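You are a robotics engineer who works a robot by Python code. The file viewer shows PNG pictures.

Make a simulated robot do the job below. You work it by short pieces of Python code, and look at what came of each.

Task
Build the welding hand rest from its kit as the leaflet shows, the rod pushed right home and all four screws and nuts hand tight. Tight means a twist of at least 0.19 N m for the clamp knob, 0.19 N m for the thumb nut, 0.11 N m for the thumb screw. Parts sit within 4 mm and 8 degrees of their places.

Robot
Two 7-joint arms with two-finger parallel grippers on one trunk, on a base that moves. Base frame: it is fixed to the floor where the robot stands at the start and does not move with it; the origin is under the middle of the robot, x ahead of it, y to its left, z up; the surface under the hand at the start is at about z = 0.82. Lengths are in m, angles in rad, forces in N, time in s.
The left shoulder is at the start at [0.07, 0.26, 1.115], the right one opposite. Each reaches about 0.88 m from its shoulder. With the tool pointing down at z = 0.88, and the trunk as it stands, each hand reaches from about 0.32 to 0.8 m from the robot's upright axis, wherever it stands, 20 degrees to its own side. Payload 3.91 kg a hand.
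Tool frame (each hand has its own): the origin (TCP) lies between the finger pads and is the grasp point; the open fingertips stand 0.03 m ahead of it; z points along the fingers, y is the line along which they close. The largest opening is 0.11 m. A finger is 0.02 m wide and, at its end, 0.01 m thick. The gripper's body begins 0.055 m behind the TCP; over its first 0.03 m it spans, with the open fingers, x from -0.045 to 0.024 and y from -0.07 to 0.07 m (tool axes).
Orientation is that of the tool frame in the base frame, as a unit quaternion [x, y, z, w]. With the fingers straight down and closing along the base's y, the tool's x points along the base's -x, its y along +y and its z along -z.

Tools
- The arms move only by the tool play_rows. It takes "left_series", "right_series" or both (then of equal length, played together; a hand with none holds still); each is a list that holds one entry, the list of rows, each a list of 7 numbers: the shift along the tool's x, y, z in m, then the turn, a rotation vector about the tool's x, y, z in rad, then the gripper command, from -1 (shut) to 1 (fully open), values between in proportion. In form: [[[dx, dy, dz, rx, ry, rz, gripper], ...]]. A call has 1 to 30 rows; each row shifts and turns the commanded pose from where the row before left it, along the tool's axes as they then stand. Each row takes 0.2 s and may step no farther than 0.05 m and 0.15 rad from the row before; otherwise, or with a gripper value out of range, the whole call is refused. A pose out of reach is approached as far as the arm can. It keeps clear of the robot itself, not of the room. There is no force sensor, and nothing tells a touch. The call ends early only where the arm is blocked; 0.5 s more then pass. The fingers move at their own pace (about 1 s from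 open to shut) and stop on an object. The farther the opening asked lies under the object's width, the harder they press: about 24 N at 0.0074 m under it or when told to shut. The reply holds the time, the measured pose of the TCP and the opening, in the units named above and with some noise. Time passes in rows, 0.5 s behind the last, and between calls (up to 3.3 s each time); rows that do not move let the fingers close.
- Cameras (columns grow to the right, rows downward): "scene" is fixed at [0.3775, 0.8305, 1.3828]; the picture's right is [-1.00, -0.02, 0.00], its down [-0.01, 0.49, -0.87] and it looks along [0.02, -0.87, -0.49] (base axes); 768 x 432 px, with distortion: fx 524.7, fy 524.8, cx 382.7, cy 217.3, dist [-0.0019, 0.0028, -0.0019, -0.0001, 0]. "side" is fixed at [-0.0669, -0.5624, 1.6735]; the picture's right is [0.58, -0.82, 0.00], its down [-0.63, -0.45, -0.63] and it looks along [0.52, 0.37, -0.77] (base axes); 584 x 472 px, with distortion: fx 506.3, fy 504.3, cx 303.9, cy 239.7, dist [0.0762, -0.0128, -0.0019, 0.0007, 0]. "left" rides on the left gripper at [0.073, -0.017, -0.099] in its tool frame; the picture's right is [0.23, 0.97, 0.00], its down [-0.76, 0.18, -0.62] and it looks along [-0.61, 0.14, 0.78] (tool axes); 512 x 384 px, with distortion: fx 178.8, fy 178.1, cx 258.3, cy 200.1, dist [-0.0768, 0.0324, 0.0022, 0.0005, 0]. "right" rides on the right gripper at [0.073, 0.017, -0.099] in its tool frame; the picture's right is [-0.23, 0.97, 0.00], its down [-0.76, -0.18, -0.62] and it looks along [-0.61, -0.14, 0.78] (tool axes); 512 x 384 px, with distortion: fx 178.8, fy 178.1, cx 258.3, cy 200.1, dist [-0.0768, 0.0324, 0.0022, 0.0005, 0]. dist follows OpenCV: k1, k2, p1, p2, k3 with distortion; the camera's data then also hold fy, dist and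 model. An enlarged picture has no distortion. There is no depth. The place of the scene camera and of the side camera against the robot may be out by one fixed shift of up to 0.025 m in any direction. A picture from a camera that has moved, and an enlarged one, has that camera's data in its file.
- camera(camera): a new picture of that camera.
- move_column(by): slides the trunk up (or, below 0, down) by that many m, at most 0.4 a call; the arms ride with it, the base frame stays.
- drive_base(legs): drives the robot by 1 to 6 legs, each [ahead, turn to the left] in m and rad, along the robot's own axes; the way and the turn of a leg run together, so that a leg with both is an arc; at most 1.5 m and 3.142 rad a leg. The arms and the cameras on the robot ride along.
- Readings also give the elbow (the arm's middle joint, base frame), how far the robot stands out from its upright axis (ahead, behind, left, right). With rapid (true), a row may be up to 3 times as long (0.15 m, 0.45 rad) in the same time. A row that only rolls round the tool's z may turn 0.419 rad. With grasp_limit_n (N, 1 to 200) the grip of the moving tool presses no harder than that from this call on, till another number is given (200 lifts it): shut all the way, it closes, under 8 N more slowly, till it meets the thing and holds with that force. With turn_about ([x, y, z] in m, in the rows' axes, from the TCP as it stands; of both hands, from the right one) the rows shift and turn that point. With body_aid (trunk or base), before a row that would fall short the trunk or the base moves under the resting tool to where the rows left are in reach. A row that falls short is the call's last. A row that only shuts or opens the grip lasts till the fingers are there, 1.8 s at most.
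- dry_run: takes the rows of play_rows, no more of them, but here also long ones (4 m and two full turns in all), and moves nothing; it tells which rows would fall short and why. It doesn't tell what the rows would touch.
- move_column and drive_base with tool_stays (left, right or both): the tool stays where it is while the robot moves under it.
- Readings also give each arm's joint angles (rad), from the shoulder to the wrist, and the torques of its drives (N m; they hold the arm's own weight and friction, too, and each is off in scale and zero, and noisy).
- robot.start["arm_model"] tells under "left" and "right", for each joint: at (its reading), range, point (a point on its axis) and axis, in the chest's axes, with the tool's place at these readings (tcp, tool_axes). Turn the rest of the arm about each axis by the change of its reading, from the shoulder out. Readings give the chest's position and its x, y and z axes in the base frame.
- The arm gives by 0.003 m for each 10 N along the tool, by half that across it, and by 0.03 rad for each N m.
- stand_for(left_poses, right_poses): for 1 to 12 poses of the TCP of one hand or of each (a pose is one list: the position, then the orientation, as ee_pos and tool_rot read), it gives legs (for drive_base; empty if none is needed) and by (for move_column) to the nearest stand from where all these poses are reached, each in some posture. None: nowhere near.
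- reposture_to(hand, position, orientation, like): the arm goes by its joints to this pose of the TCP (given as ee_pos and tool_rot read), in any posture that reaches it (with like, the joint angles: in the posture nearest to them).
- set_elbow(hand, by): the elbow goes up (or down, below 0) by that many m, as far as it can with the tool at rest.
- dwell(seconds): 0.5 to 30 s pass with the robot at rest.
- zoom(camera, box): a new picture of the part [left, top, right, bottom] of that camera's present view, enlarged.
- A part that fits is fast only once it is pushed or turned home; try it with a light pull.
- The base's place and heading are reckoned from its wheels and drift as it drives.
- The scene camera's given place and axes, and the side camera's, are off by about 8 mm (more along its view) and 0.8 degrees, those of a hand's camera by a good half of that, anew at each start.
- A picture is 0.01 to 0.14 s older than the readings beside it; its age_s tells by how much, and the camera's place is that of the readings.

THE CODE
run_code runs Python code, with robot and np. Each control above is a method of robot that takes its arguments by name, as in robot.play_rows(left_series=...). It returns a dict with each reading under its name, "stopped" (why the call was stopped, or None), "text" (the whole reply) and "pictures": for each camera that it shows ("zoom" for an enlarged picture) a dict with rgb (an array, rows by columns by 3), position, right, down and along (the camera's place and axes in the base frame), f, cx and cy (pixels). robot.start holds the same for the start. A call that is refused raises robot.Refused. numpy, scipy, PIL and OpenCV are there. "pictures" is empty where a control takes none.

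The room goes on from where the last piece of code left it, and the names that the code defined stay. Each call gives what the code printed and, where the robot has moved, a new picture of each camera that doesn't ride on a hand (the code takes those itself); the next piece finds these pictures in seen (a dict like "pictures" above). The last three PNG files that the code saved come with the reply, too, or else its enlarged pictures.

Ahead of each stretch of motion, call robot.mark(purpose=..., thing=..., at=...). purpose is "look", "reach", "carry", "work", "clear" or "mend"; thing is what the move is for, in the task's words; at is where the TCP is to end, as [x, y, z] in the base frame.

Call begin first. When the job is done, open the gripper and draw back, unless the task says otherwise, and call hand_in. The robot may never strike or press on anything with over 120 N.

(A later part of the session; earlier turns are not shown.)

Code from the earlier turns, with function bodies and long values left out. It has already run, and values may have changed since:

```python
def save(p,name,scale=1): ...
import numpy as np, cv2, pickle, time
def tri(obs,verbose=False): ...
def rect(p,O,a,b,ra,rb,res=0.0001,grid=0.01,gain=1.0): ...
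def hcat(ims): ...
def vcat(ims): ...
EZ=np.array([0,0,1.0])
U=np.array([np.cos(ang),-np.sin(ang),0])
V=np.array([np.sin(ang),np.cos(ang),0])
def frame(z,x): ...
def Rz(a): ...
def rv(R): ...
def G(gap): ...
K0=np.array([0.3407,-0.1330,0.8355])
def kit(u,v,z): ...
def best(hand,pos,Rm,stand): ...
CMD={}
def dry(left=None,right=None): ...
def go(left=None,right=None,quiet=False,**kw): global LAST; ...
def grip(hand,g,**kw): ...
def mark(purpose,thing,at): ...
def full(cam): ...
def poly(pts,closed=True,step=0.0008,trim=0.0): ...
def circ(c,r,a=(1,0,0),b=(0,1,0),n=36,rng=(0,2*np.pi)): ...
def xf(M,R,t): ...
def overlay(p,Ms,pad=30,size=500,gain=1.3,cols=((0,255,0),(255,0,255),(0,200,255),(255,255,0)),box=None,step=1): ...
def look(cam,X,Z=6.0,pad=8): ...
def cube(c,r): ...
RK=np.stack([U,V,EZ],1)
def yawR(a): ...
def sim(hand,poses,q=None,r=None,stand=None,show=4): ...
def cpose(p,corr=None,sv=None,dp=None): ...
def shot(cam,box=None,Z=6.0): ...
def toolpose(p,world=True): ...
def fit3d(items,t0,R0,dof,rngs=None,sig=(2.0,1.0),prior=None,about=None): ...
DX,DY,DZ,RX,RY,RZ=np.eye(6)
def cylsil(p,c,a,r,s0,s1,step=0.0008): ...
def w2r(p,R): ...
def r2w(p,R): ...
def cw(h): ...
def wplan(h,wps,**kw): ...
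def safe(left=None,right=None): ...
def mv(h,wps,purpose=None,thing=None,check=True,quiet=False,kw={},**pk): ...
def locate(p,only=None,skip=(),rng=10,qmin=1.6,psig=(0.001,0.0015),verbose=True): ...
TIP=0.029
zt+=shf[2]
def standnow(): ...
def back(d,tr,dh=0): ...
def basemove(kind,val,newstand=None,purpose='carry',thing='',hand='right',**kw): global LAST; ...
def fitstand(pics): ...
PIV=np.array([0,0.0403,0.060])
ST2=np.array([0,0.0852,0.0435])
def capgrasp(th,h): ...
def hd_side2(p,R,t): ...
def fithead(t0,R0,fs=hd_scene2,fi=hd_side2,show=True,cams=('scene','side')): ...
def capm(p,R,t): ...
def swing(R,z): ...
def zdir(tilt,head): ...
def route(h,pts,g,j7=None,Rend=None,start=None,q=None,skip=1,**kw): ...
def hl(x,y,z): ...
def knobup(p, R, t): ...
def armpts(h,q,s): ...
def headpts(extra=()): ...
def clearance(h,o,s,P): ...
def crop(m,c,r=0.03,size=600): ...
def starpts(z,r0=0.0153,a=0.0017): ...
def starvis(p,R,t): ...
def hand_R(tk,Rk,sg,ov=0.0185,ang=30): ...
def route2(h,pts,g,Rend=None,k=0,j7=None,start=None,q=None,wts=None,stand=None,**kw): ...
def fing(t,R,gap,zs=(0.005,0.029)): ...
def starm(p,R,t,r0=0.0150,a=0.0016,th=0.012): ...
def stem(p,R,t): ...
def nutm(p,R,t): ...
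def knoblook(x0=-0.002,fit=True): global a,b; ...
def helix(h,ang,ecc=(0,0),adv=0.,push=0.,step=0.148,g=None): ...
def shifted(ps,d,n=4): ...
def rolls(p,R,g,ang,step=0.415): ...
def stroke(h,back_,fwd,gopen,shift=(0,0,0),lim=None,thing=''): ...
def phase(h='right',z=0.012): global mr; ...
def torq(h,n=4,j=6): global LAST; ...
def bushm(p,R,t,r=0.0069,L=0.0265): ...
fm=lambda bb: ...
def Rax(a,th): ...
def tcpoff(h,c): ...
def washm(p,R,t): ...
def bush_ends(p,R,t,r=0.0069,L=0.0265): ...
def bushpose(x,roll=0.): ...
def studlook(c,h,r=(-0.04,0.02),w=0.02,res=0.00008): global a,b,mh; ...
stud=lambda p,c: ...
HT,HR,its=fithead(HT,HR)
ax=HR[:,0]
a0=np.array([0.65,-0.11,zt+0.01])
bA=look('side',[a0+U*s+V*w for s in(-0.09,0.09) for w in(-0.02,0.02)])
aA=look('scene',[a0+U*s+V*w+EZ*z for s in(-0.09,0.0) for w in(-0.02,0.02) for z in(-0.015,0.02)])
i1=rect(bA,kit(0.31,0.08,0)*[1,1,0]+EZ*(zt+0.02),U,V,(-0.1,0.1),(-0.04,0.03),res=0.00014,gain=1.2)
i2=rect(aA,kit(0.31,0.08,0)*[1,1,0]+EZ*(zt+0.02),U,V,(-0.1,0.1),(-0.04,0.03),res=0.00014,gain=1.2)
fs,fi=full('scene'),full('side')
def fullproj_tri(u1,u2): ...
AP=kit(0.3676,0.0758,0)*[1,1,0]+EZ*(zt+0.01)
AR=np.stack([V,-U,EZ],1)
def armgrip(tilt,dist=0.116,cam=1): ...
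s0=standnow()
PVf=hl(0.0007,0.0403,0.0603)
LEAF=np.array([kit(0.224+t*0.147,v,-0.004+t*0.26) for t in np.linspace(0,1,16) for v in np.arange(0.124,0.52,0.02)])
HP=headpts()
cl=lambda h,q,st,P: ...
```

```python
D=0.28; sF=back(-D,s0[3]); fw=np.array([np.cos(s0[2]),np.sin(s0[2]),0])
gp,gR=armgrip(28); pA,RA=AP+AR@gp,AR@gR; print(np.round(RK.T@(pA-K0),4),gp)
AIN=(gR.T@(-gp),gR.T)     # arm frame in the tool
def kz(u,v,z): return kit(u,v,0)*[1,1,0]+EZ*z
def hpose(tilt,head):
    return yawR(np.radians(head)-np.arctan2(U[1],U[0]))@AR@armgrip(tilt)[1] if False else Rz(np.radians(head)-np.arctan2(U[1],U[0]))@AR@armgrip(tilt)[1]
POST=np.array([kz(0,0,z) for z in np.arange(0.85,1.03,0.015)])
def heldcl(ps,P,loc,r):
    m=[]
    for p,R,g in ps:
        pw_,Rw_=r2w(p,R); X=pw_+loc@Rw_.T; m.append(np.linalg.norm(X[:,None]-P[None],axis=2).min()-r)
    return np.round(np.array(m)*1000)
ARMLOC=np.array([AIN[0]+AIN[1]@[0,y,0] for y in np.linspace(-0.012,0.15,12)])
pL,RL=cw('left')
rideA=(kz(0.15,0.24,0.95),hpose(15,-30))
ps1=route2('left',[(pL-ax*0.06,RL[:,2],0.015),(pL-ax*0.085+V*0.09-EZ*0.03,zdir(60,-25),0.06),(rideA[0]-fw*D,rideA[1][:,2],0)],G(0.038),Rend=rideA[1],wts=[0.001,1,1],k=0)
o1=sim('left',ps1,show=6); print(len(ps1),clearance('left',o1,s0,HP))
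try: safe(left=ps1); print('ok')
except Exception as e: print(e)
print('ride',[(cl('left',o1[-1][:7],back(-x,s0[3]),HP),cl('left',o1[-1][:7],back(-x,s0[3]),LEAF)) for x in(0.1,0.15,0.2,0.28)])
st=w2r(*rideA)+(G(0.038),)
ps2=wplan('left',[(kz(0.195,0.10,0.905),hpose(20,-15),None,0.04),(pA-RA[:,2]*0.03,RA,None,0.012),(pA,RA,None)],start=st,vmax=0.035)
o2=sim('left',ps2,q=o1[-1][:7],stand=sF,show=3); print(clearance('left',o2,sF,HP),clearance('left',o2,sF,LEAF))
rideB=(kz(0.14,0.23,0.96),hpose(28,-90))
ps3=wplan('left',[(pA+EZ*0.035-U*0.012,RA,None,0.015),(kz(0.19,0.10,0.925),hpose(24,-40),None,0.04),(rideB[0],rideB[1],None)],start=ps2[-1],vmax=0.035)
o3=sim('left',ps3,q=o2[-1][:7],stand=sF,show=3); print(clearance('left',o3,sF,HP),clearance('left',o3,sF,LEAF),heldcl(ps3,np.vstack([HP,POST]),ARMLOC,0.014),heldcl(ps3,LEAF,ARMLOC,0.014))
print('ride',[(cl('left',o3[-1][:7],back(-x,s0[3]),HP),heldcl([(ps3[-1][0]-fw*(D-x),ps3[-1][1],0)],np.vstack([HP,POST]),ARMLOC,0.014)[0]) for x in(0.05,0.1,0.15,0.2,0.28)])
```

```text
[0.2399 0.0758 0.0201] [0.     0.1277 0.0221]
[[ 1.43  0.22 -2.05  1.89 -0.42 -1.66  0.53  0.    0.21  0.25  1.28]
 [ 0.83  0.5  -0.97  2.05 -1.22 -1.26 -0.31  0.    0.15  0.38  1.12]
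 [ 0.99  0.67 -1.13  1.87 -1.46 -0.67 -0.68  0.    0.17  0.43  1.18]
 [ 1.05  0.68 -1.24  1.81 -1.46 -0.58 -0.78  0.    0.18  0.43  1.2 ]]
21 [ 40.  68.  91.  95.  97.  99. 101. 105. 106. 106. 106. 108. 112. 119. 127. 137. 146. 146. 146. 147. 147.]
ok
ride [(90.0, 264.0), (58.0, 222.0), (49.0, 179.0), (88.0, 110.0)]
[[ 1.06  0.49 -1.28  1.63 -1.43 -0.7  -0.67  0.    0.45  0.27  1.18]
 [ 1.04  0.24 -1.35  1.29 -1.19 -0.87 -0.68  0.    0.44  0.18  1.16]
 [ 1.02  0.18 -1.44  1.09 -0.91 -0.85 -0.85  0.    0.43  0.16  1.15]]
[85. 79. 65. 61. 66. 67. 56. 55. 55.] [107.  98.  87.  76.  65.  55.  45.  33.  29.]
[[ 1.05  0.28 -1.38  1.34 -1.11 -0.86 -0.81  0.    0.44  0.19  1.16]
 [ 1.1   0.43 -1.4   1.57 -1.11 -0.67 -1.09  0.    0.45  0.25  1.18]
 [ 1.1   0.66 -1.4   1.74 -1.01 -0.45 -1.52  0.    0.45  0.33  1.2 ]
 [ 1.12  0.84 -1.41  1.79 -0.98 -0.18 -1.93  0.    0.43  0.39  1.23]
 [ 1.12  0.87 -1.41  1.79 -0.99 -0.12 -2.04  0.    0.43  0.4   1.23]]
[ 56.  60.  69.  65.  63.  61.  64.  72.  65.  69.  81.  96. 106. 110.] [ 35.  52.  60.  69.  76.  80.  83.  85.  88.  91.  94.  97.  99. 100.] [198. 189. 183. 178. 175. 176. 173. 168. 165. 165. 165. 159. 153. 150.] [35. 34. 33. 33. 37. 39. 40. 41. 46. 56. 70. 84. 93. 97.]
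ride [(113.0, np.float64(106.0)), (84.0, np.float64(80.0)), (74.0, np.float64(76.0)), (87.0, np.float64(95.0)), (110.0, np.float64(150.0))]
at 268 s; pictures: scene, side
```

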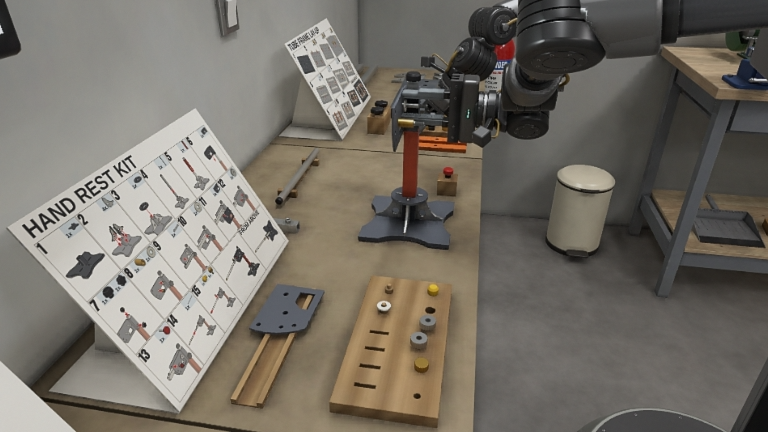

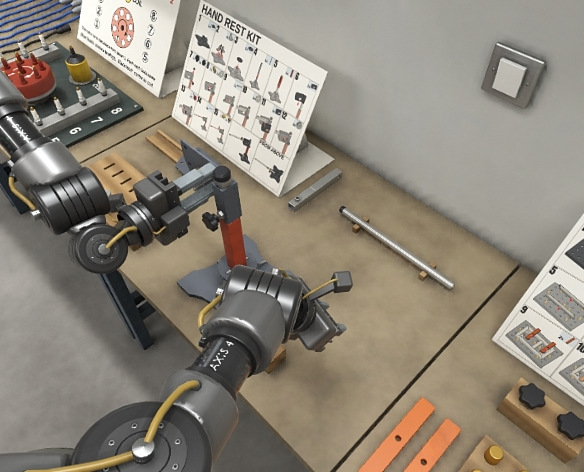

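```python
rideA=(kz(0.155,0.25,0.95),hpose(22,-38))
ps1=route2('left',[(pL-ax*0.06,RL[:,2],0.015),(pL-ax*0.085+V*0.09-EZ*0.03,zdir(60,-25),0.06),(rideA[0]-fw*D,rideA[1][:,2],0)],G(0.035),Rend=rideA[1],wts=[0.001,1,1],k=0)
o1=sim('left',ps1,show=0); print(np.round(o1[-1],2),[cl('left',o1[-1][:7],back(-x,s0[3]),HP) for x in(0.1,0.15,0.2,0.28)])
safe(left=ps1); mark('reach','arm',pA); r=go(left=ps1); assert not r['stopped']
o=np.array([r['left_joint angles']]); c=min(cl('left',o[0],back(-x,s0[3]),HP) for x in(0.1,0.15,0.2,0.28)); print('ride clearance',c); assert c>35
basemove('drive',[[D,0]],newstand=7,purpose='reach',thing='arm',hand='left')
mL=shot('left',[40,0,480,300],2.5)
save(mL,'a.png')
```

```text
[ 1.19  0.81 -1.53  1.9  -1.09 -0.56 -0.99  0.    0.18  0.47  1.24] [110.0, 80.0, 67.0, 94.0]
left p [0.273  0.1754 0.9537] err mm [-0.7  2.2  3.7] mrad [ 5.3  2.6 -2.9] read err [-0.4  3.5  2.9] gap 0.0346 q [1.19, 0.82, -1.52, 1.91, -1.11, -0.55, -0.99]
clock 272.6 chest z 1.3421 stopped None
ride clearance 69.0
drive None [-0.043   0.0003 -0.3404  0.2268]
left p [0.5365 0.0779 0.9549] err mm [-0.2  2.3  4.9] mrad [ 4.1 -3.  -1.8] read err [0.4 2.8 2.8] gap 0.0346 q [1.19, 0.82, -1.52, 1.91, -1.1, -0.56, -0.99]
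right p [ 0.5695 -0.4609  0.9587] err mm [-1.9  0.8 -1.3] mrad [-0.7 -5.4  8.7] read err [-1.8  1.3  0. ] gap 0.0383 q [1.32, 0.45, -1.68, 1.16, -0.73, -0.45, -0.97]
clock 274.8 chest z 1.3405 stopped None
at 275 s; pictures: scene, side, a.png
```

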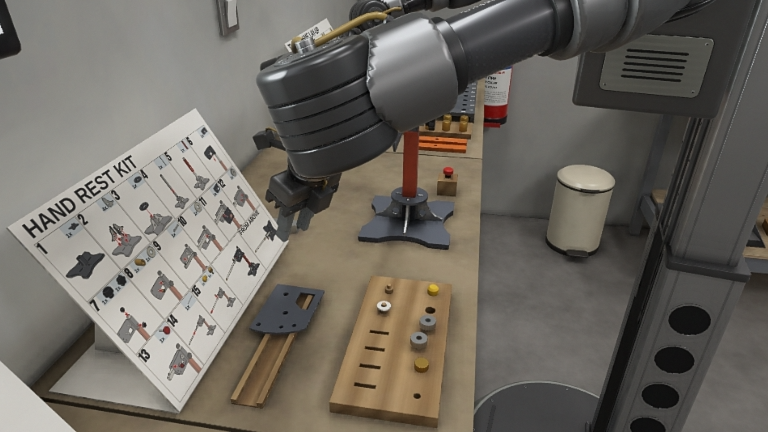

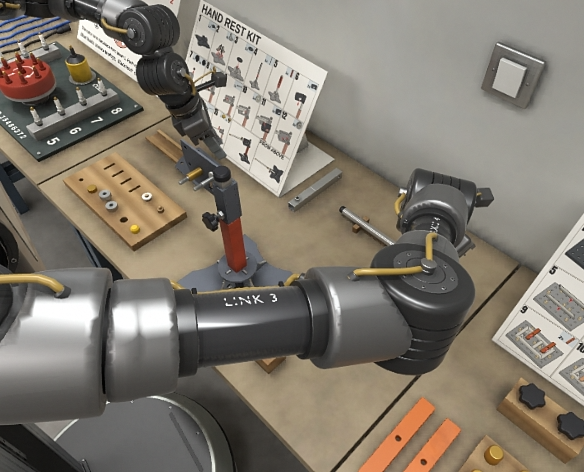

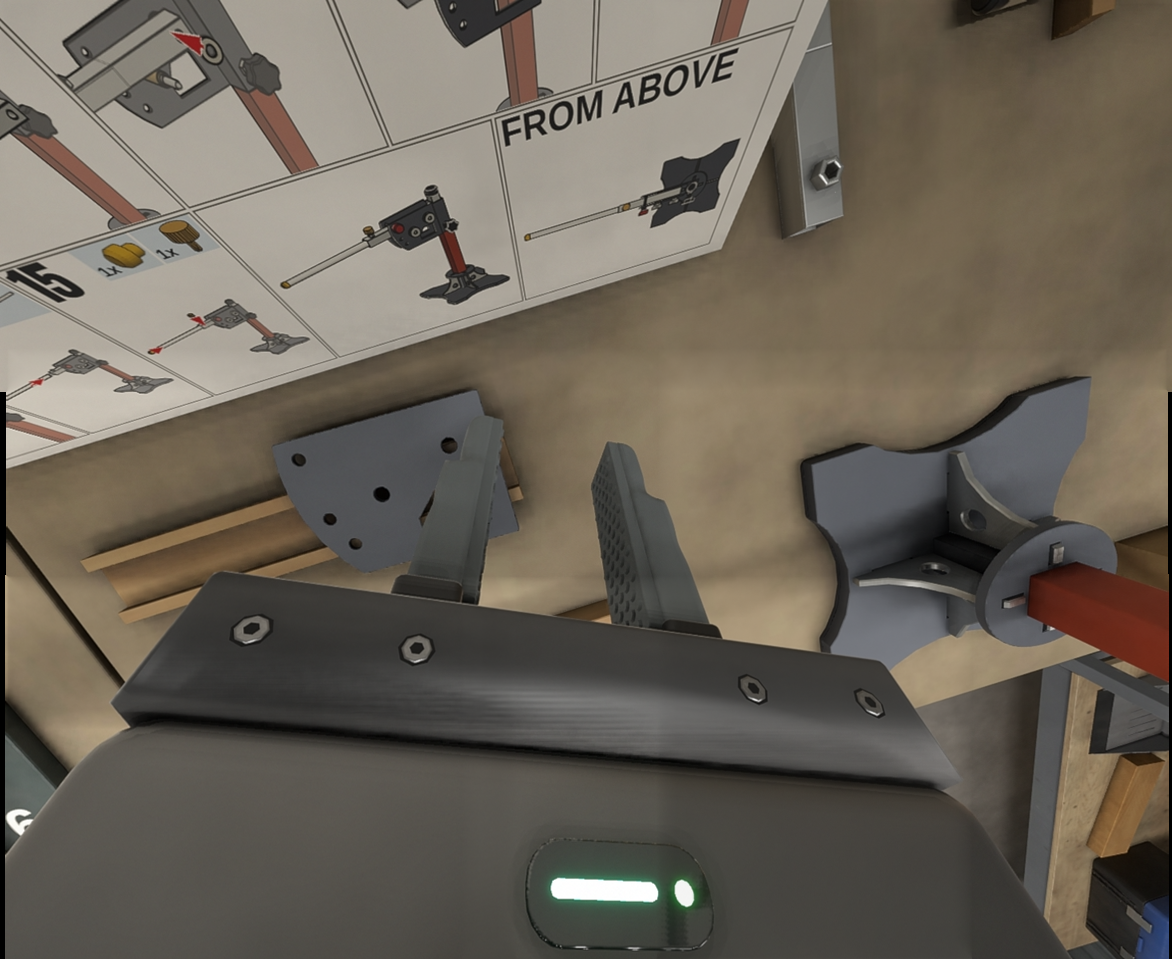

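```python
locate(mL,only=['cv_p','cv_s','cv_1','cv_2','cv_3'],rng=20,psig=(.004,.002)); fitstand([mL])
def armm(p,R,t,y0=-0.0124,y1=0.1498):
    """visible edges of the square arm; frame: origin in the pivot hole's middle, y toward the nut end, z up"""
    c=R.T@(cpose(p)[1]-t); w=0.0099; out=[]
    faces={'x+':c[0]>w,'x-':c[0]<-w,'z+':c[2]>w,'z-':c[2]<-w,'y+':c[1]>y1,'y-':c[1]<y0}
    for sx in(1,-1):
        for sz in(1,-1):
            if faces['x'+'+-'[sx<0]] or faces['z'+'+-'[sz<0]]: out.append(poly([[sx*w,y0,sz*w],[sx*w,y1,sz*w]],closed=False,step=0.002))
    for yy,k in((y0,'y-'),(y1,'y+')):
        for s_ in(1,-1):
            if faces[k] or faces['x'+'+-'[s_<0]]: out.append(poly([[s_*w,yy,-w],[s_*w,yy,w]],closed=False))
            if faces[k] or faces['z'+'+-'[s_<0]]: out.append(poly([[-w,yy,s_*w],[w,yy,s_*w]],closed=False))
    if faces['z+']: out.append(poly([[-w,0.0793,w],[w,0.0793,w]],closed=False))
    if faces['x-']: out.append(circ([-w,0,0],0.0045,a=(0,1,0),b=(0,0,1),n=24))
    if faces['x+']: out.append(circ([w,0,0],0.0045,a=(0,1,0),b=(0,0,1),n=24))
    return xf(np.concatenate(out),R,t)
bA=look('side',[a0+U*s+V*w for s in(-0.09,0.09) for w in(-0.02,0.02)])
AP2,AR2,v,s=fit3d([(bA,armm)],AP,AR,[DX,DY,RZ],[0.002,0.002,0.02],about=[0,0.07,0]); print(v,s)
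AP,AR=AP2,AR2; pA,RA=AP+AR@gp,AR@gR
ps2=wplan('left',[(kz(0.195,0.10,0.905),hpose(21,-15),None,0.04),(pA-RA[:,2]*0.035,RA,None,0.012),(pA-RA[:,2]*0.022,RA,None)],vmax=0.035)
o2=sim('left',ps2,show=3); print(clearance('left',o2,standnow(),HP),clearance('left',o2,standnow(),LEAF),dry(left=ps2))
hcat([overlay(bA,armm(bA,AR,AP),size=750),overlay(mL,armm(mL,AR,AP),size=750)]).save('a.png')
```

```text
locate dp [ 1.2  3.1 -0.6  0.4 -0.1  1.8] {'cv_p': 0.4, 'cv_s': 0.2, 'cv_1': 0.2, 'cv_2': 0.2, 'cv_3': 0.1}
stand 7 [-2.0776  4.2789  6.5847] [-0. -0. -0.]
[0.0001 0.0001 0.0016] 0.8437817139381167
[[ 1.18  0.59 -1.54  1.74 -1.18 -0.64 -0.73  0.    0.46  0.29  1.22]
 [ 1.16  0.28 -1.55  1.38 -1.19 -0.72 -0.52  0.    0.46  0.18  1.19]
 [ 1.13  0.2  -1.6   1.2  -1.01 -0.78 -0.6   0.    0.45  0.15  1.18]]
[86. 80. 65. 55. 58. 64. 61. 56. 55.] [117. 108.  96.  85.  73.  63.  58.  51.  46.] every row is in reach
at 275 s; pictures: scene, side, a.png
```

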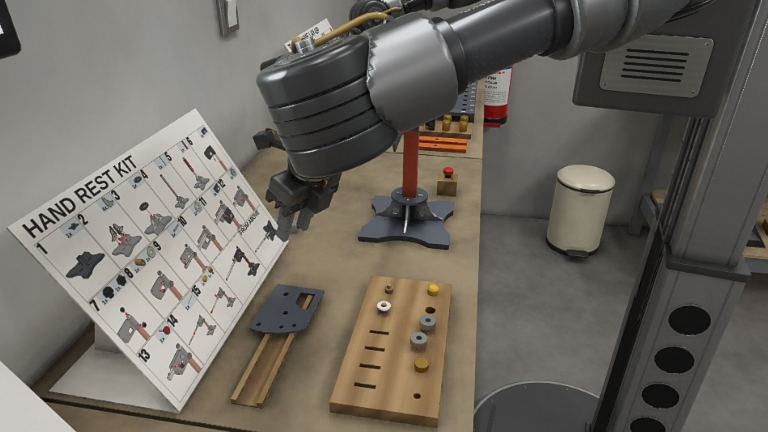

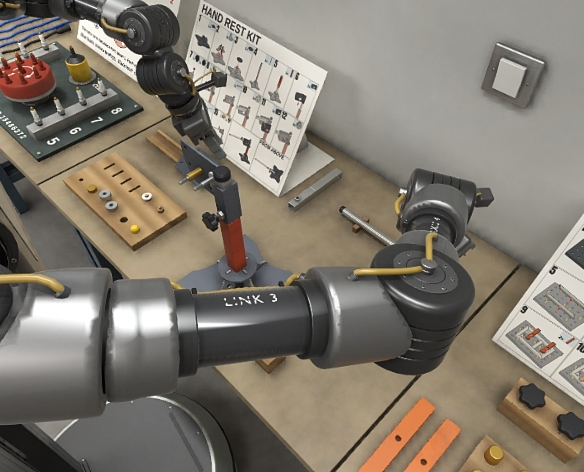

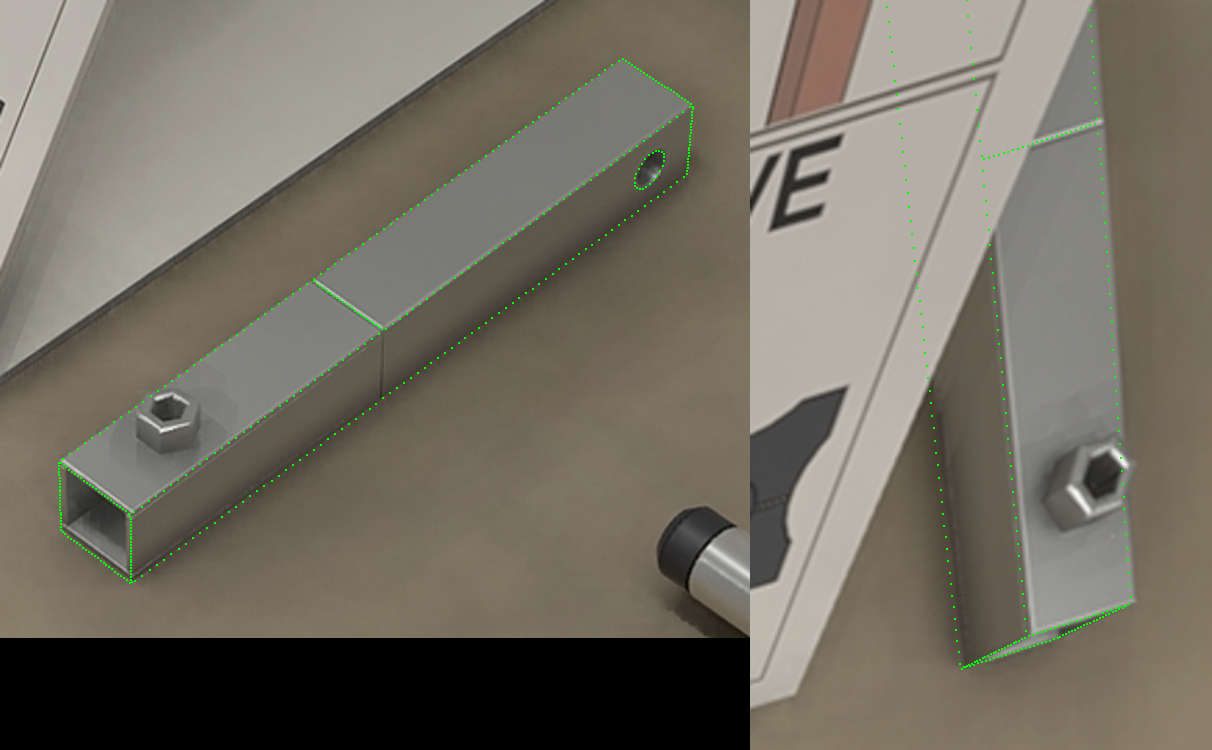

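```python
eL=np.array([0.0005,-0.002,-0.001])
mv('left',[(kz(0.195,0.10,0.905),hpose(21,-15),None,0.04),(pA+eL-RA[:,2]*0.035,RA,None,0.012),(pA+eL,RA,None)],'reach','arm',vmax=0.035,acc=0.014)
ml=shot('left',[150,0,370,270],3.0); tl,Rl_=toolpose(ml)
bA=look('side',[a0+U*s+V*w+EZ*z for s in(-0.1,0.09) for w in(-0.02,0.02) for z in(0,0.03)])
print('grip in arm frame',np.round(AR.T@(tl-AP),4),np.round(rv(RA.T@Rl_),4))
hcat([overlay(bA,[armm(bA,AR,AP),fing(tl,Rl_,0.035)],size=750),overlay(ml,armm(ml,AR,AP),pad=100,size=750)]).save('a.png')
```

```text
left p [ 0.591  -0.1081  0.8538] err mm [0.3 2.9 3. ] mrad [ 2.  -2.9 -3.3] read err [2.2 2.3 2.8] gap 0.0346 q [1.11, 0.18, -1.62, 1.11, -0.92, -0.75, -0.69]
clock 277.1 chest z 1.3413 stopped None
grip in arm frame [0.001  0.1271 0.0241] [0.0006 0.0026 0.0041]
at 277 s; pictures: scene, side, a.png
```

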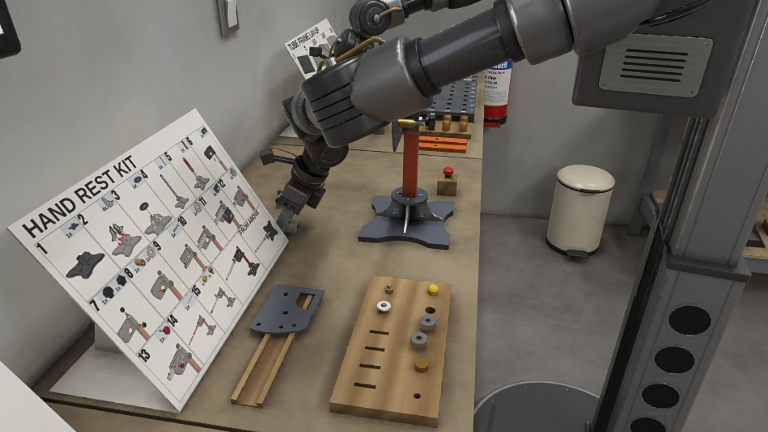

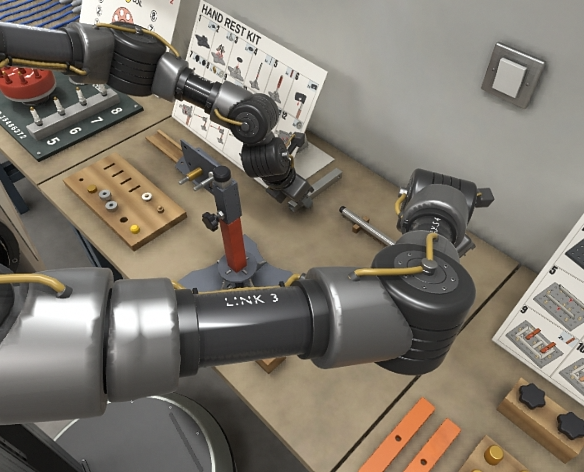

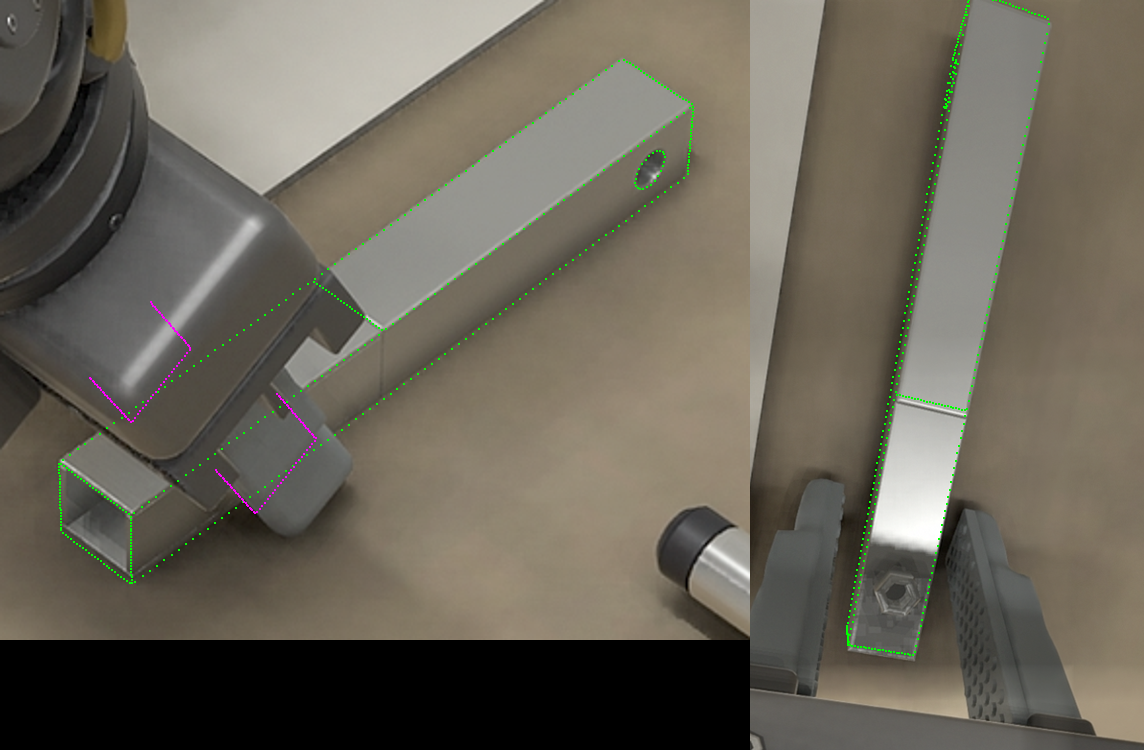

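```python
pL,RL=cw('left'); p1=w2r(pL-EZ*0.0015-V*0.0005,RL)
go(left=[p1+(G(0.028),),p1+(-1.,)],grasp_limit_n=200)
ml0=shot('left',[150,0,370,270],3.0); tl,Rl_=toolpose(ml0)
t1,R1,v,s=fit3d([(ml0,armm)],AP,AR,[DX,DY,RZ],[0.003,0.003,0.02],about=[0,0.11,0]); AIN=(Rl_.T@(t1-tl),Rl_.T@R1); print(v,s,AIN[0])
ARMLOC=np.array([AIN[0]+AIN[1]@[0,y,0] for y in np.linspace(-0.012,0.15,12)])
pL,RL=cw('left')
rideB=(kz(0.14,0.23,0.96),hpose(28,-90))
ps3=wplan('left',[(pL+EZ*0.035-U*0.012,RL,None,0.015),(kz(0.19,0.10,0.925),hpose(25,-40),None,0.04),(rideB[0],rideB[1],None)],vmax=0.035,wmax=0.11,acc=0.012)
o3=sim('left',ps3,show=0); print(clearance('left',o3,standnow(),HP).min(),clearance('left',o3,standnow(),LEAF).min(),heldcl(ps3,LEAF,ARMLOC,0.014).min())
safe(left=ps3); mark('carry','arm',rideB[0]); go(left=ps3)
ml=shot('left',[150,0,370,270],3.0); tl,Rl_=toolpose(ml)
t1,R1,v,s=fit3d([(ml,armm)],tl+Rl_@AIN[0],Rl_@AIN[1],[DX,DY,RZ,RX],[0.002,0.002,0.02,0.08],about=[0,0.115,0]); print(v,s)
hcat([overlay(ml,[armm(ml,Rl_@AIN[1],tl+Rl_@AIN[0]),armm(ml,R1,t1)],pad=100,size=900)]).save('a.png')
```

```text
left p [ 0.5914 -0.1094  0.853 ] err mm [0.8 2.1 3.8] mrad [ 1.3 -2.4 -3.1] read err [2.  1.4 2.1] gap 0.0199 q [1.11, 0.18, -1.62, 1.11, -0.91, -0.75, -0.69]
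clock 277.8 chest z 1.3414 stopped None
[-0.0004  0.0009 -0.0052] 0.9044647492815017 [0.0997 0.0004 0.0798]
54.0 35.0 34.0
left p [0.5195 0.0631 0.9641] err mm [1.2 3.1 4.1] mrad [ 8.4  2.4 -2.5] read err [3.3 1.8 3.4] gap 0.0199 q [1.3, 0.88, -1.68, 1.81, -0.85, -0.07, -1.97]
clock 281.9 chest z 1.3424 stopped None
[-0.0001  0.0007 -0.0242  0.1677] 0.9607020302370644
at 282 s; pictures: scene, side, a.png
```

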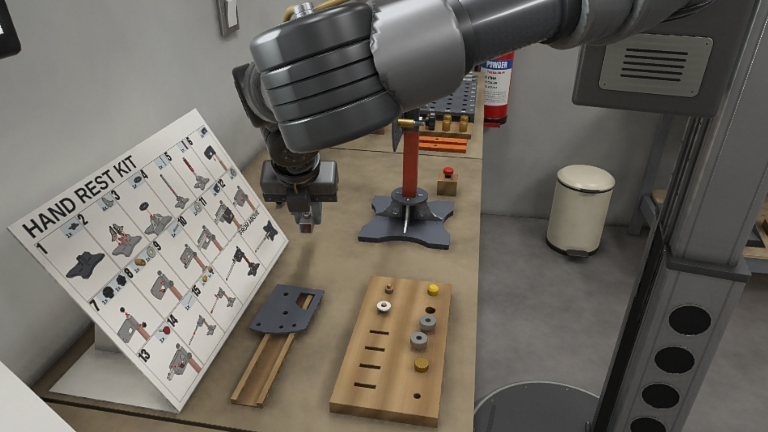

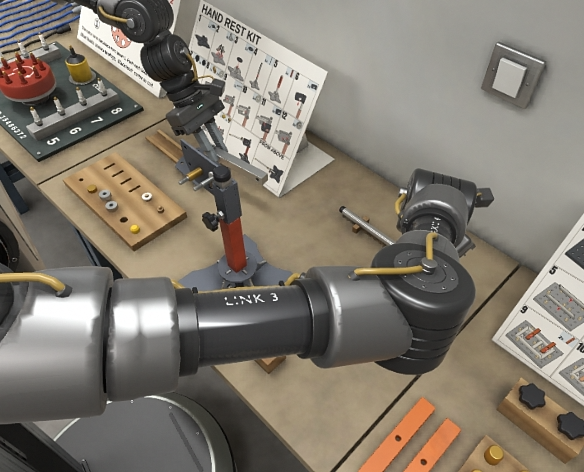

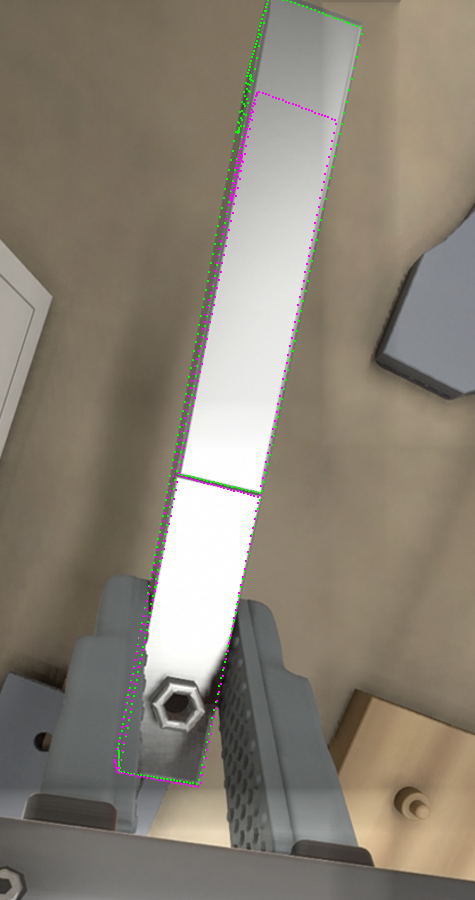

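```python
basemove('drive',[[-D,0]],newstand=8,purpose='carry',thing='arm',hand='left')
mL=shot('left',[0,0,512,300],2.5)
locate(mL,only=['cv_p','cv_s','cv_1','cv_2','cv_3','wash2','nut1','nut2','tscrew'],rng=20,psig=(.004,.002))
save(mL,'a.png')
```

```text
drive None [-0.3078  0.0919 -0.3394  0.2278]
left p [0.2523 0.1555 0.9649] err mm [1.2 2.3 4.9] mrad [ 1.7 -6.2 -1.6] read err [3.1 1.9 3.2] gap 0.0199 q [1.29, 0.89, -1.67, 1.82, -0.84, -0.07, -1.98]
right p [ 0.3043 -0.3677  0.9597] err mm [-0.4  0.7 -0.3] mrad [-0.1 -4.6  8.2] read err [-0.1  0.  -0.2] gap 0.0383 q [1.32, 0.45, -1.68, 1.16, -0.73, -0.45, -0.97]
clock 284.3 chest z 1.3415 stopped None
locate dp [ 0.1  2.2 -0.2  0.4  0.3  3.1] {'cv_s': 0.1, 'cv_2': 0.3, 'cv_3': 0.2, 'nut1': 0.1, 'nut2': 0.1, 'wash2': 0.3}
at 284 s; pictures: scene, side, a.png
```

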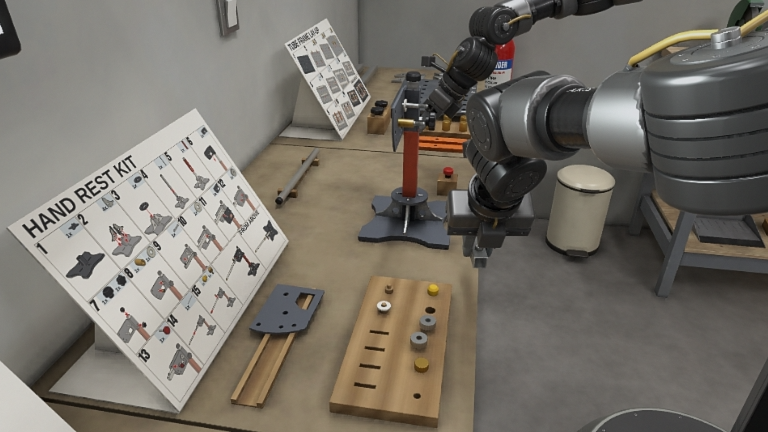

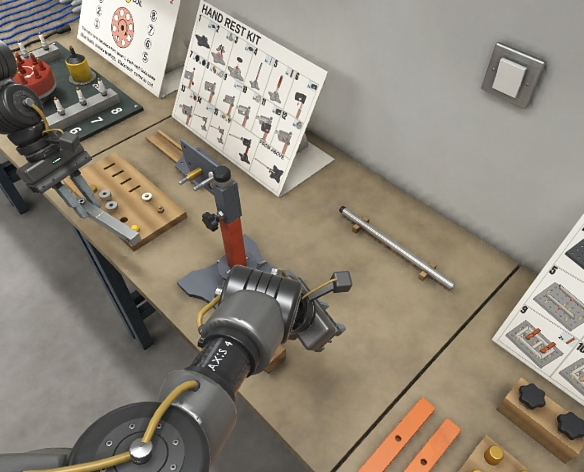

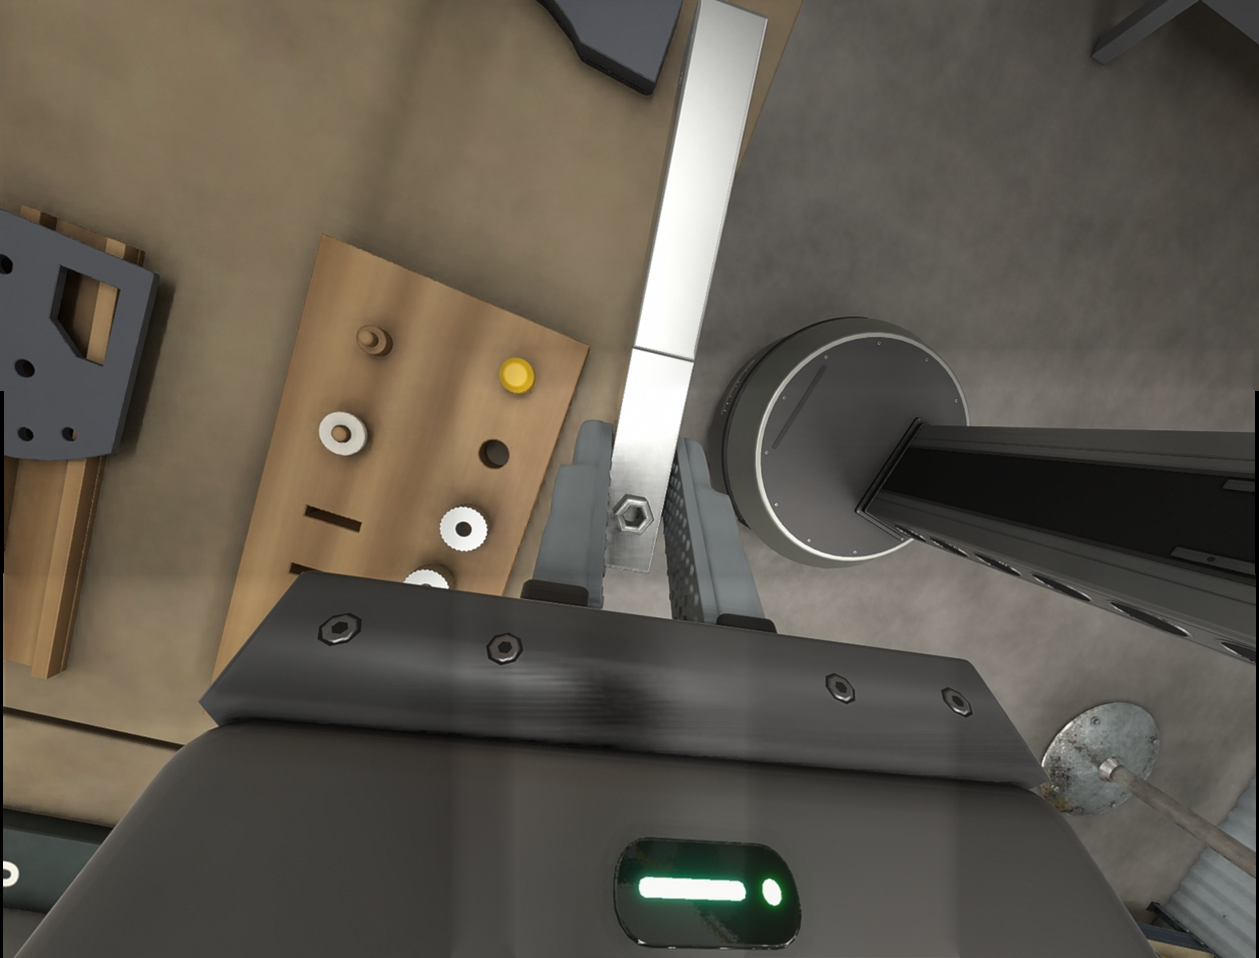

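```python
fitstand([mL]); tl,Rl_=toolpose(mL)
tA,RAw=tl+Rl_@AIN[0],Rl_@AIN[1]
bA=look('side',[tA+RAw@[x,y,z] for x in(-0.015,0.015) for y in(-0.02,0.16) for z in(-0.015,0.015)])
t1,R1,v,s=fit3d([(mL,armm),(bA,armm)],tA,RAw,[DX,DY,DZ,RZ,RX],[0.001,0.001,0.001,0.01,0.015],about=[0,0.115,0],prior=0.005); print(v,s)
AIN=(Rl_.T@(t1-tl),Rl_.T@R1); print(AIN[0])
HT,HR,its=fithead(HT,HR); ax=HR[:,0]; RAX=np.stack([HR[:,1],HR[:,2],HR[:,0]],1); pv=hl(-0.031,*PIV[1:])
def armpose(x,pitch):
    Ra=HR@Rax([1,0,0],pitch); R=Ra@AIN[1].T; return hl(x,*PIV[1:])-R@AIN[0],R
ph,Rh=armpose(-0.049,0.04); eL=np.array([-0.001,-0.002,-0.003])
ps=wplan('left',[(ph+eL-ax*0.04+V*0.025-EZ*0.02,Rh,None,0.03),(ph+eL,Rh,None)],vmax=0.035,acc=0.012)
o=sim('left',ps+wplan('left',[armpose(0.0007,0.04)+(None,)],start=ps[-1]),show=4); print(clearance('left',o,standnow(),HP))
KN=np.array([hl(x,0.017*np.cos(t),0.0178+0.017*np.sin(t)) for x in(-0.045,-0.033) for t in np.arange(0,6.3,0.5)]+[hl(-0.031,*PIV[1:]),hl(-0.031,*ST2[1:])])
print(heldcl(ps,np.vstack([HP,POST,KN]),ARMLOC,0.01))
overlay(bA,armm(bA,R1,t1),size=800).save('a.png')
safe(left=ps)
```

```text
stand 8 [-1.5734  5.7075  9.6498] [-0. -0.  0.]
[0.0003 0.     0.0012 0.0017 0.0055] 0.8578482628371217
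[ 0.1    -0.      0.0792]
head [  0.54   0.94 196.17] [-6.6  0.6 -0.4] 0.93
[[ 1.45  0.76 -1.64  1.77 -0.99  0.04 -1.91  0.    0.2   0.44  1.3 ]
 [ 1.61  0.55 -1.62  1.51 -1.11  0.22 -1.96  0.    0.22  0.36  1.35]
 [ 1.64  0.46 -1.67  1.27 -1.12  0.32 -2.09  0.    0.22  0.33  1.36]
 [ 1.65  0.41 -1.7   1.14 -1.13  0.38 -2.16  0.    0.22  0.31  1.37]]
[149. 138. 122. 110.  96.  80.  70.  63.  61.  60.  60.  63.  64.  64.]
[147. 137. 113.  87.  67.  50.  35.  23.  13.   9.]
at 284 s; pictures: scene, side, a.png
```

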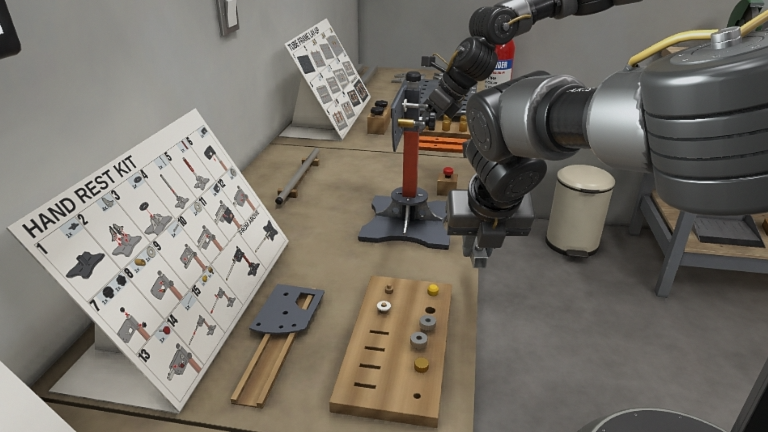

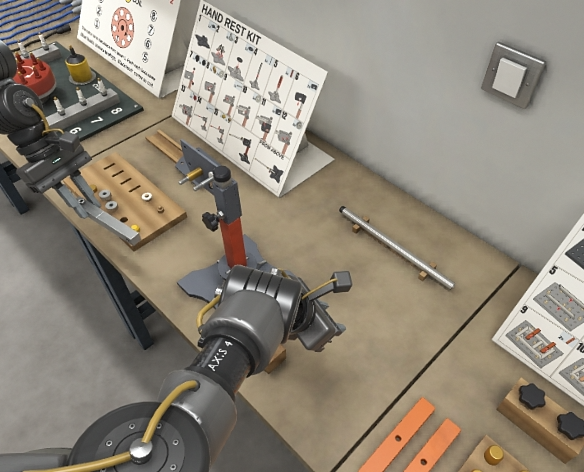

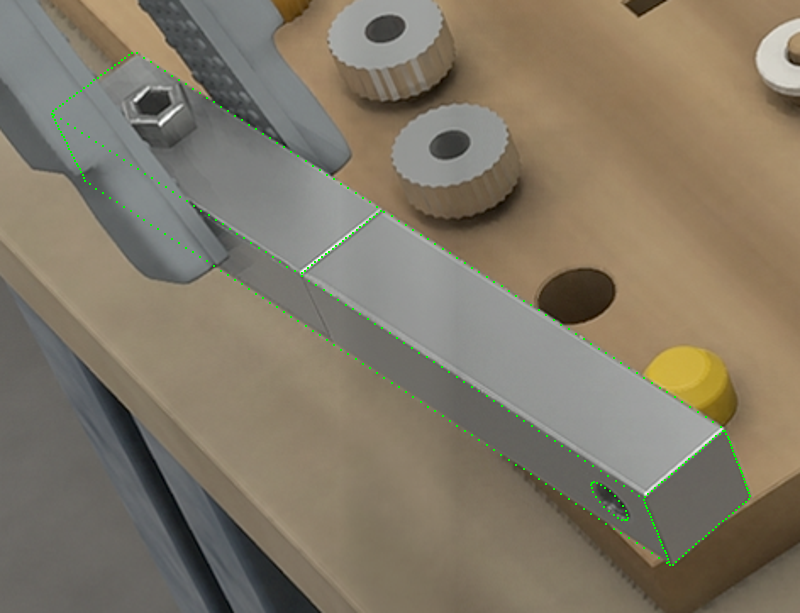

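```python
mark('carry','arm',ph); go(left=ps)
def armlook(x,fit=True):
    global ml,bA,aA,tA,RAw,tl,Rl_
    ml=shot('left',[170,0,370,250],4.0); tl,Rl_=toolpose(ml); tA,RAw=tl+Rl_@AIN[0],Rl_@AIN[1]
    bA=look('side',[tA+RAw@[x_,y,z] for x_ in(-0.015,0.04) for y in(-0.02,0.16) for z in(-0.015,0.015)])
    aA=look('scene',cube(tA+RAw@[0,0.07,0],0.04))
    print('by hand',np.round(RAX.T@(tA-pv),4),np.round(rv(HR.T@RAw),4))
armlook(-0.049)
def headloc(p): return np.concatenate([stud(p,pv),cylsil(p,hl(-0.031,*ST2[1:]),ax,0.0039,0.002,0.016,0.0005),cylsil(p,hl(-0.031,*ST2[1:]),ax,0.007,0.02,0.04,0.0005)])
hcat([overlay(bA,[armm(bA,RAw,tA),headloc(bA)],size=800),overlay(ml,[armm(ml,RAw,tA),headloc(ml)],size=800)]).save('a.png')
overlay(aA,[armm(aA,RAw,tA),headloc(aA)],size=600).save('b.png')
```

```text
left p [0.3207 0.0273 1.1157] err mm [0.4 2.  4.9] mrad [ 1.8 -5.1  1.1] read err [2.5 0.8 3.1] gap 0.0199 q [1.62, 0.52, -1.61, 1.45, -1.14, 0.24, -1.99]
clock 286.7 chest z 1.3419 stopped None
by hand [-0.0001  0.0015 -0.0184] [ 0.0427 -0.0047  0.0012]
at 287 s; pictures: scene, side, a.png, b.png
```

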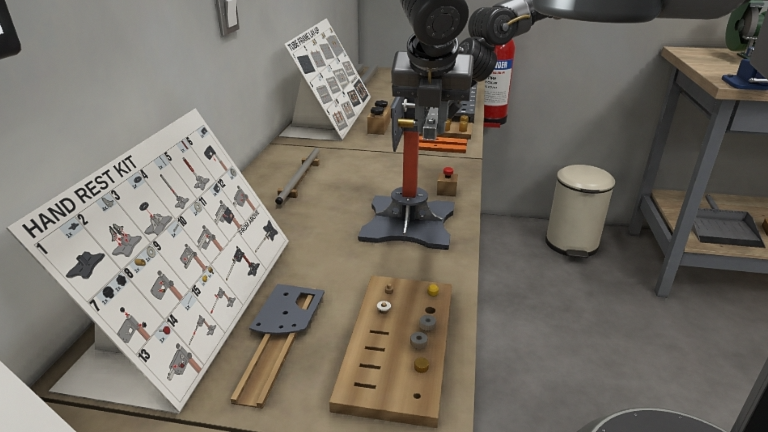

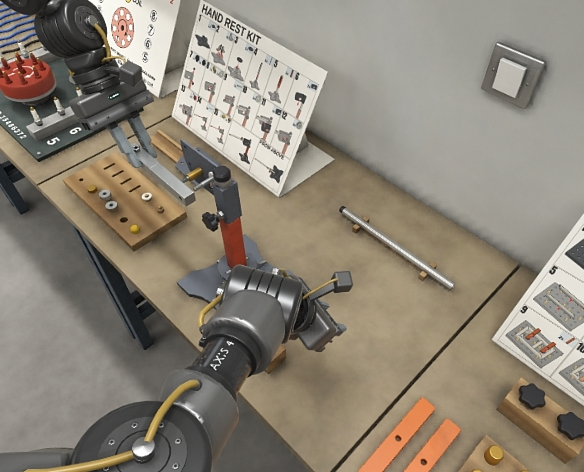

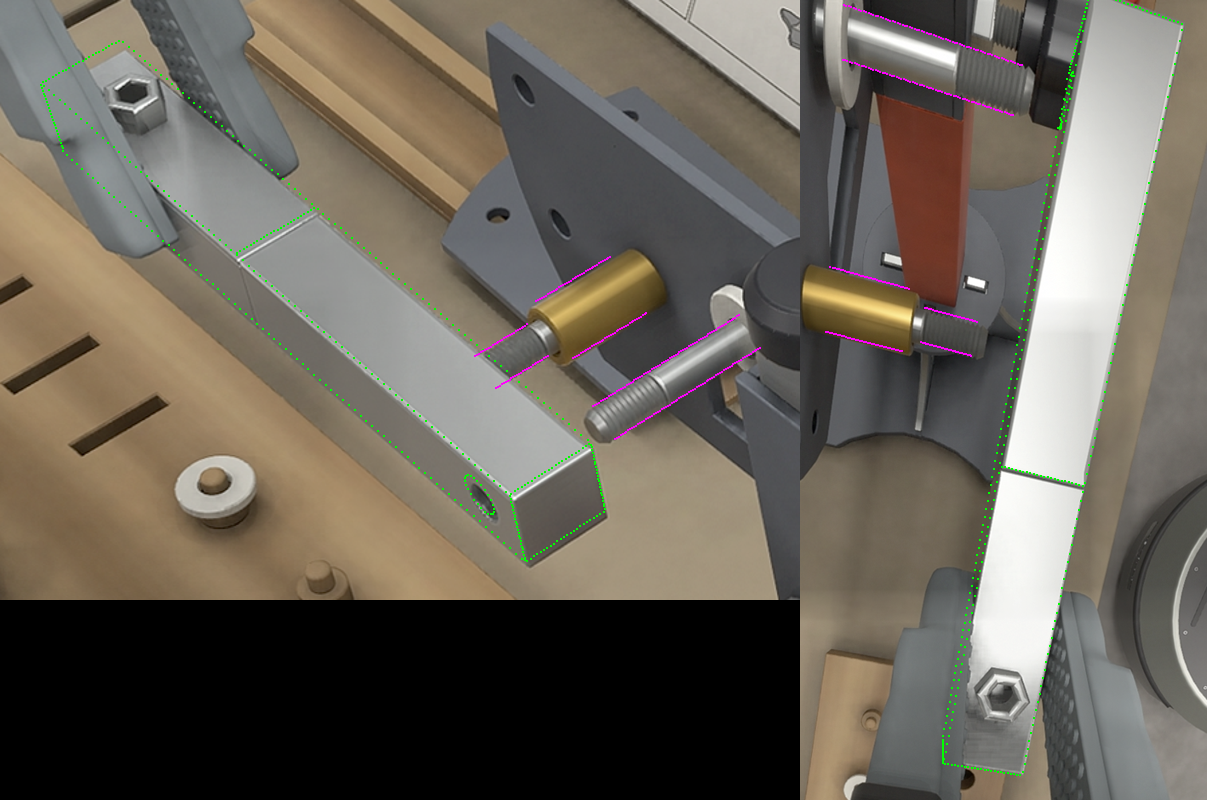

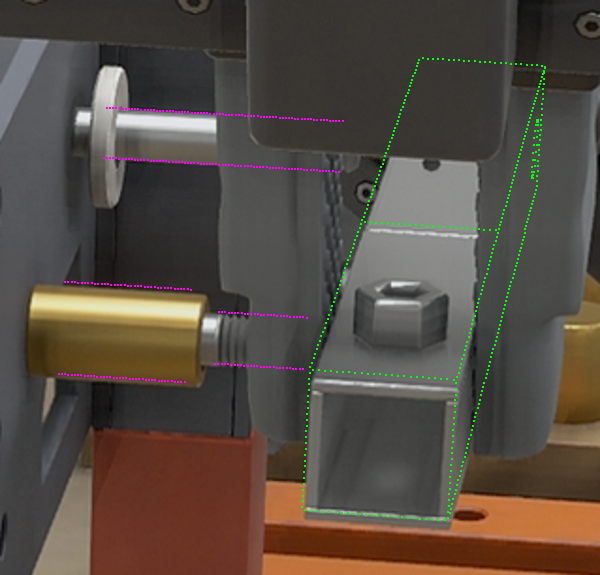

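```python
def armvis(p,R,t):
    M=armm(p,R,t); L=(M[:,:3]-t)@R
    if p['cam']=='scene': return M[(L[:,1]>0.1495)|((L[:,2]>0.009)&(L[:,0]>0.009)&(L[:,1]>0.06))|((np.abs(L[:,1]-0.0793)<0.0002)&(L[:,0]>-0.006))]
    if p['cam']=='side': return M[L[:,1]<0.095]
    return M[(L[:,1]<0.1)&(L[:,2]>0.009)]
aS=look('scene',[hl(x,y,z) for x in(-0.04,0.02) for y in(0.04,0.09) for z in(0.03,0.075)])
def studsv(p,R,t):
    c1=t; c2=t+R@(ST2-PIV); a_=R[:,0]
    if p['cam']=='scene': return np.concatenate([cylsil(p,c1,a_,0.004,0.022,0.036,0.0004),cylsil(p,c2,a_,0.004,0.0155,0.018,0.0002)])
    return np.concatenate([cylsil(p,c1,a_,0.004,0.003,0.036,0.0005),cylsil(p,c2,a_,0.004,0.005,0.018,0.0005)])
pv2,_,v,s=fit3d([(aS,studsv),(bA,studsv)],pv,HR,[DY,DZ],[0.0015,0.0015]); print('studs',v,s)
t1,R1,v,s=fit3d([(aA,armvis),(bA,armvis)],tA,RAw,[DX,DY,DZ,RX,RZ],[0.0015,0.0015,0.002,0.008,0.008],about=[0,0.07,0],prior=0.003); print('arm',v,s)
print('hole vs stud',np.round(RAX.T@(t1-pv2),4),np.round(rv(HR.T@R1),4))
# hand picture: where do the studs lie against the arm?
t3,R3,v,s=fit3d([(ml,armvis)],tA,RAw,[DX,DY,RZ],[0.001,0.001,0.005],about=[0,0.07,0],prior=0.003); print('arm in hand pic',v,s)
Rd=R3@R1.T; pvh=t3+Rd@(pv2-t1)
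pv3,_,v,s=fit3d([(ml,studsv)],pvh,Rd@HR,[DY,DZ],[0.0015,0.002]); print('studs in hand pic, residual',v,s)
pv3,_,v,s=fit3d([(ml,studsv)],pvh,Rd@HR,[DY],[0.0015]); print('y only',v,s)
hcat([overlay(bA,[armvis(bA,R1,t1),studsv(bA,HR,pv2)],size=850),overlay(ml,[armvis(ml,R3,t3),studsv(ml,Rd@HR,pvh)],size=850)]).save('a.png')
```

```text
studs [ 0.0001 -0.0003] 1.1729367456605988
arm [-0.0003 -0.001  -0.0011 -0.0041  0.0002] 1.0585464979049772
hole vs stud [-0.0011  0.001  -0.0187] [ 0.0386 -0.0047  0.0014]
arm in hand pic [-0.0002  0.0001  0.0015] 1.2034322745368295
studs in hand pic, residual [-0.0014 -0.0008] 0.8802834893526785
y only [-0.0009] 0.8760231687073764
at 287 s; pictures: a.png
```

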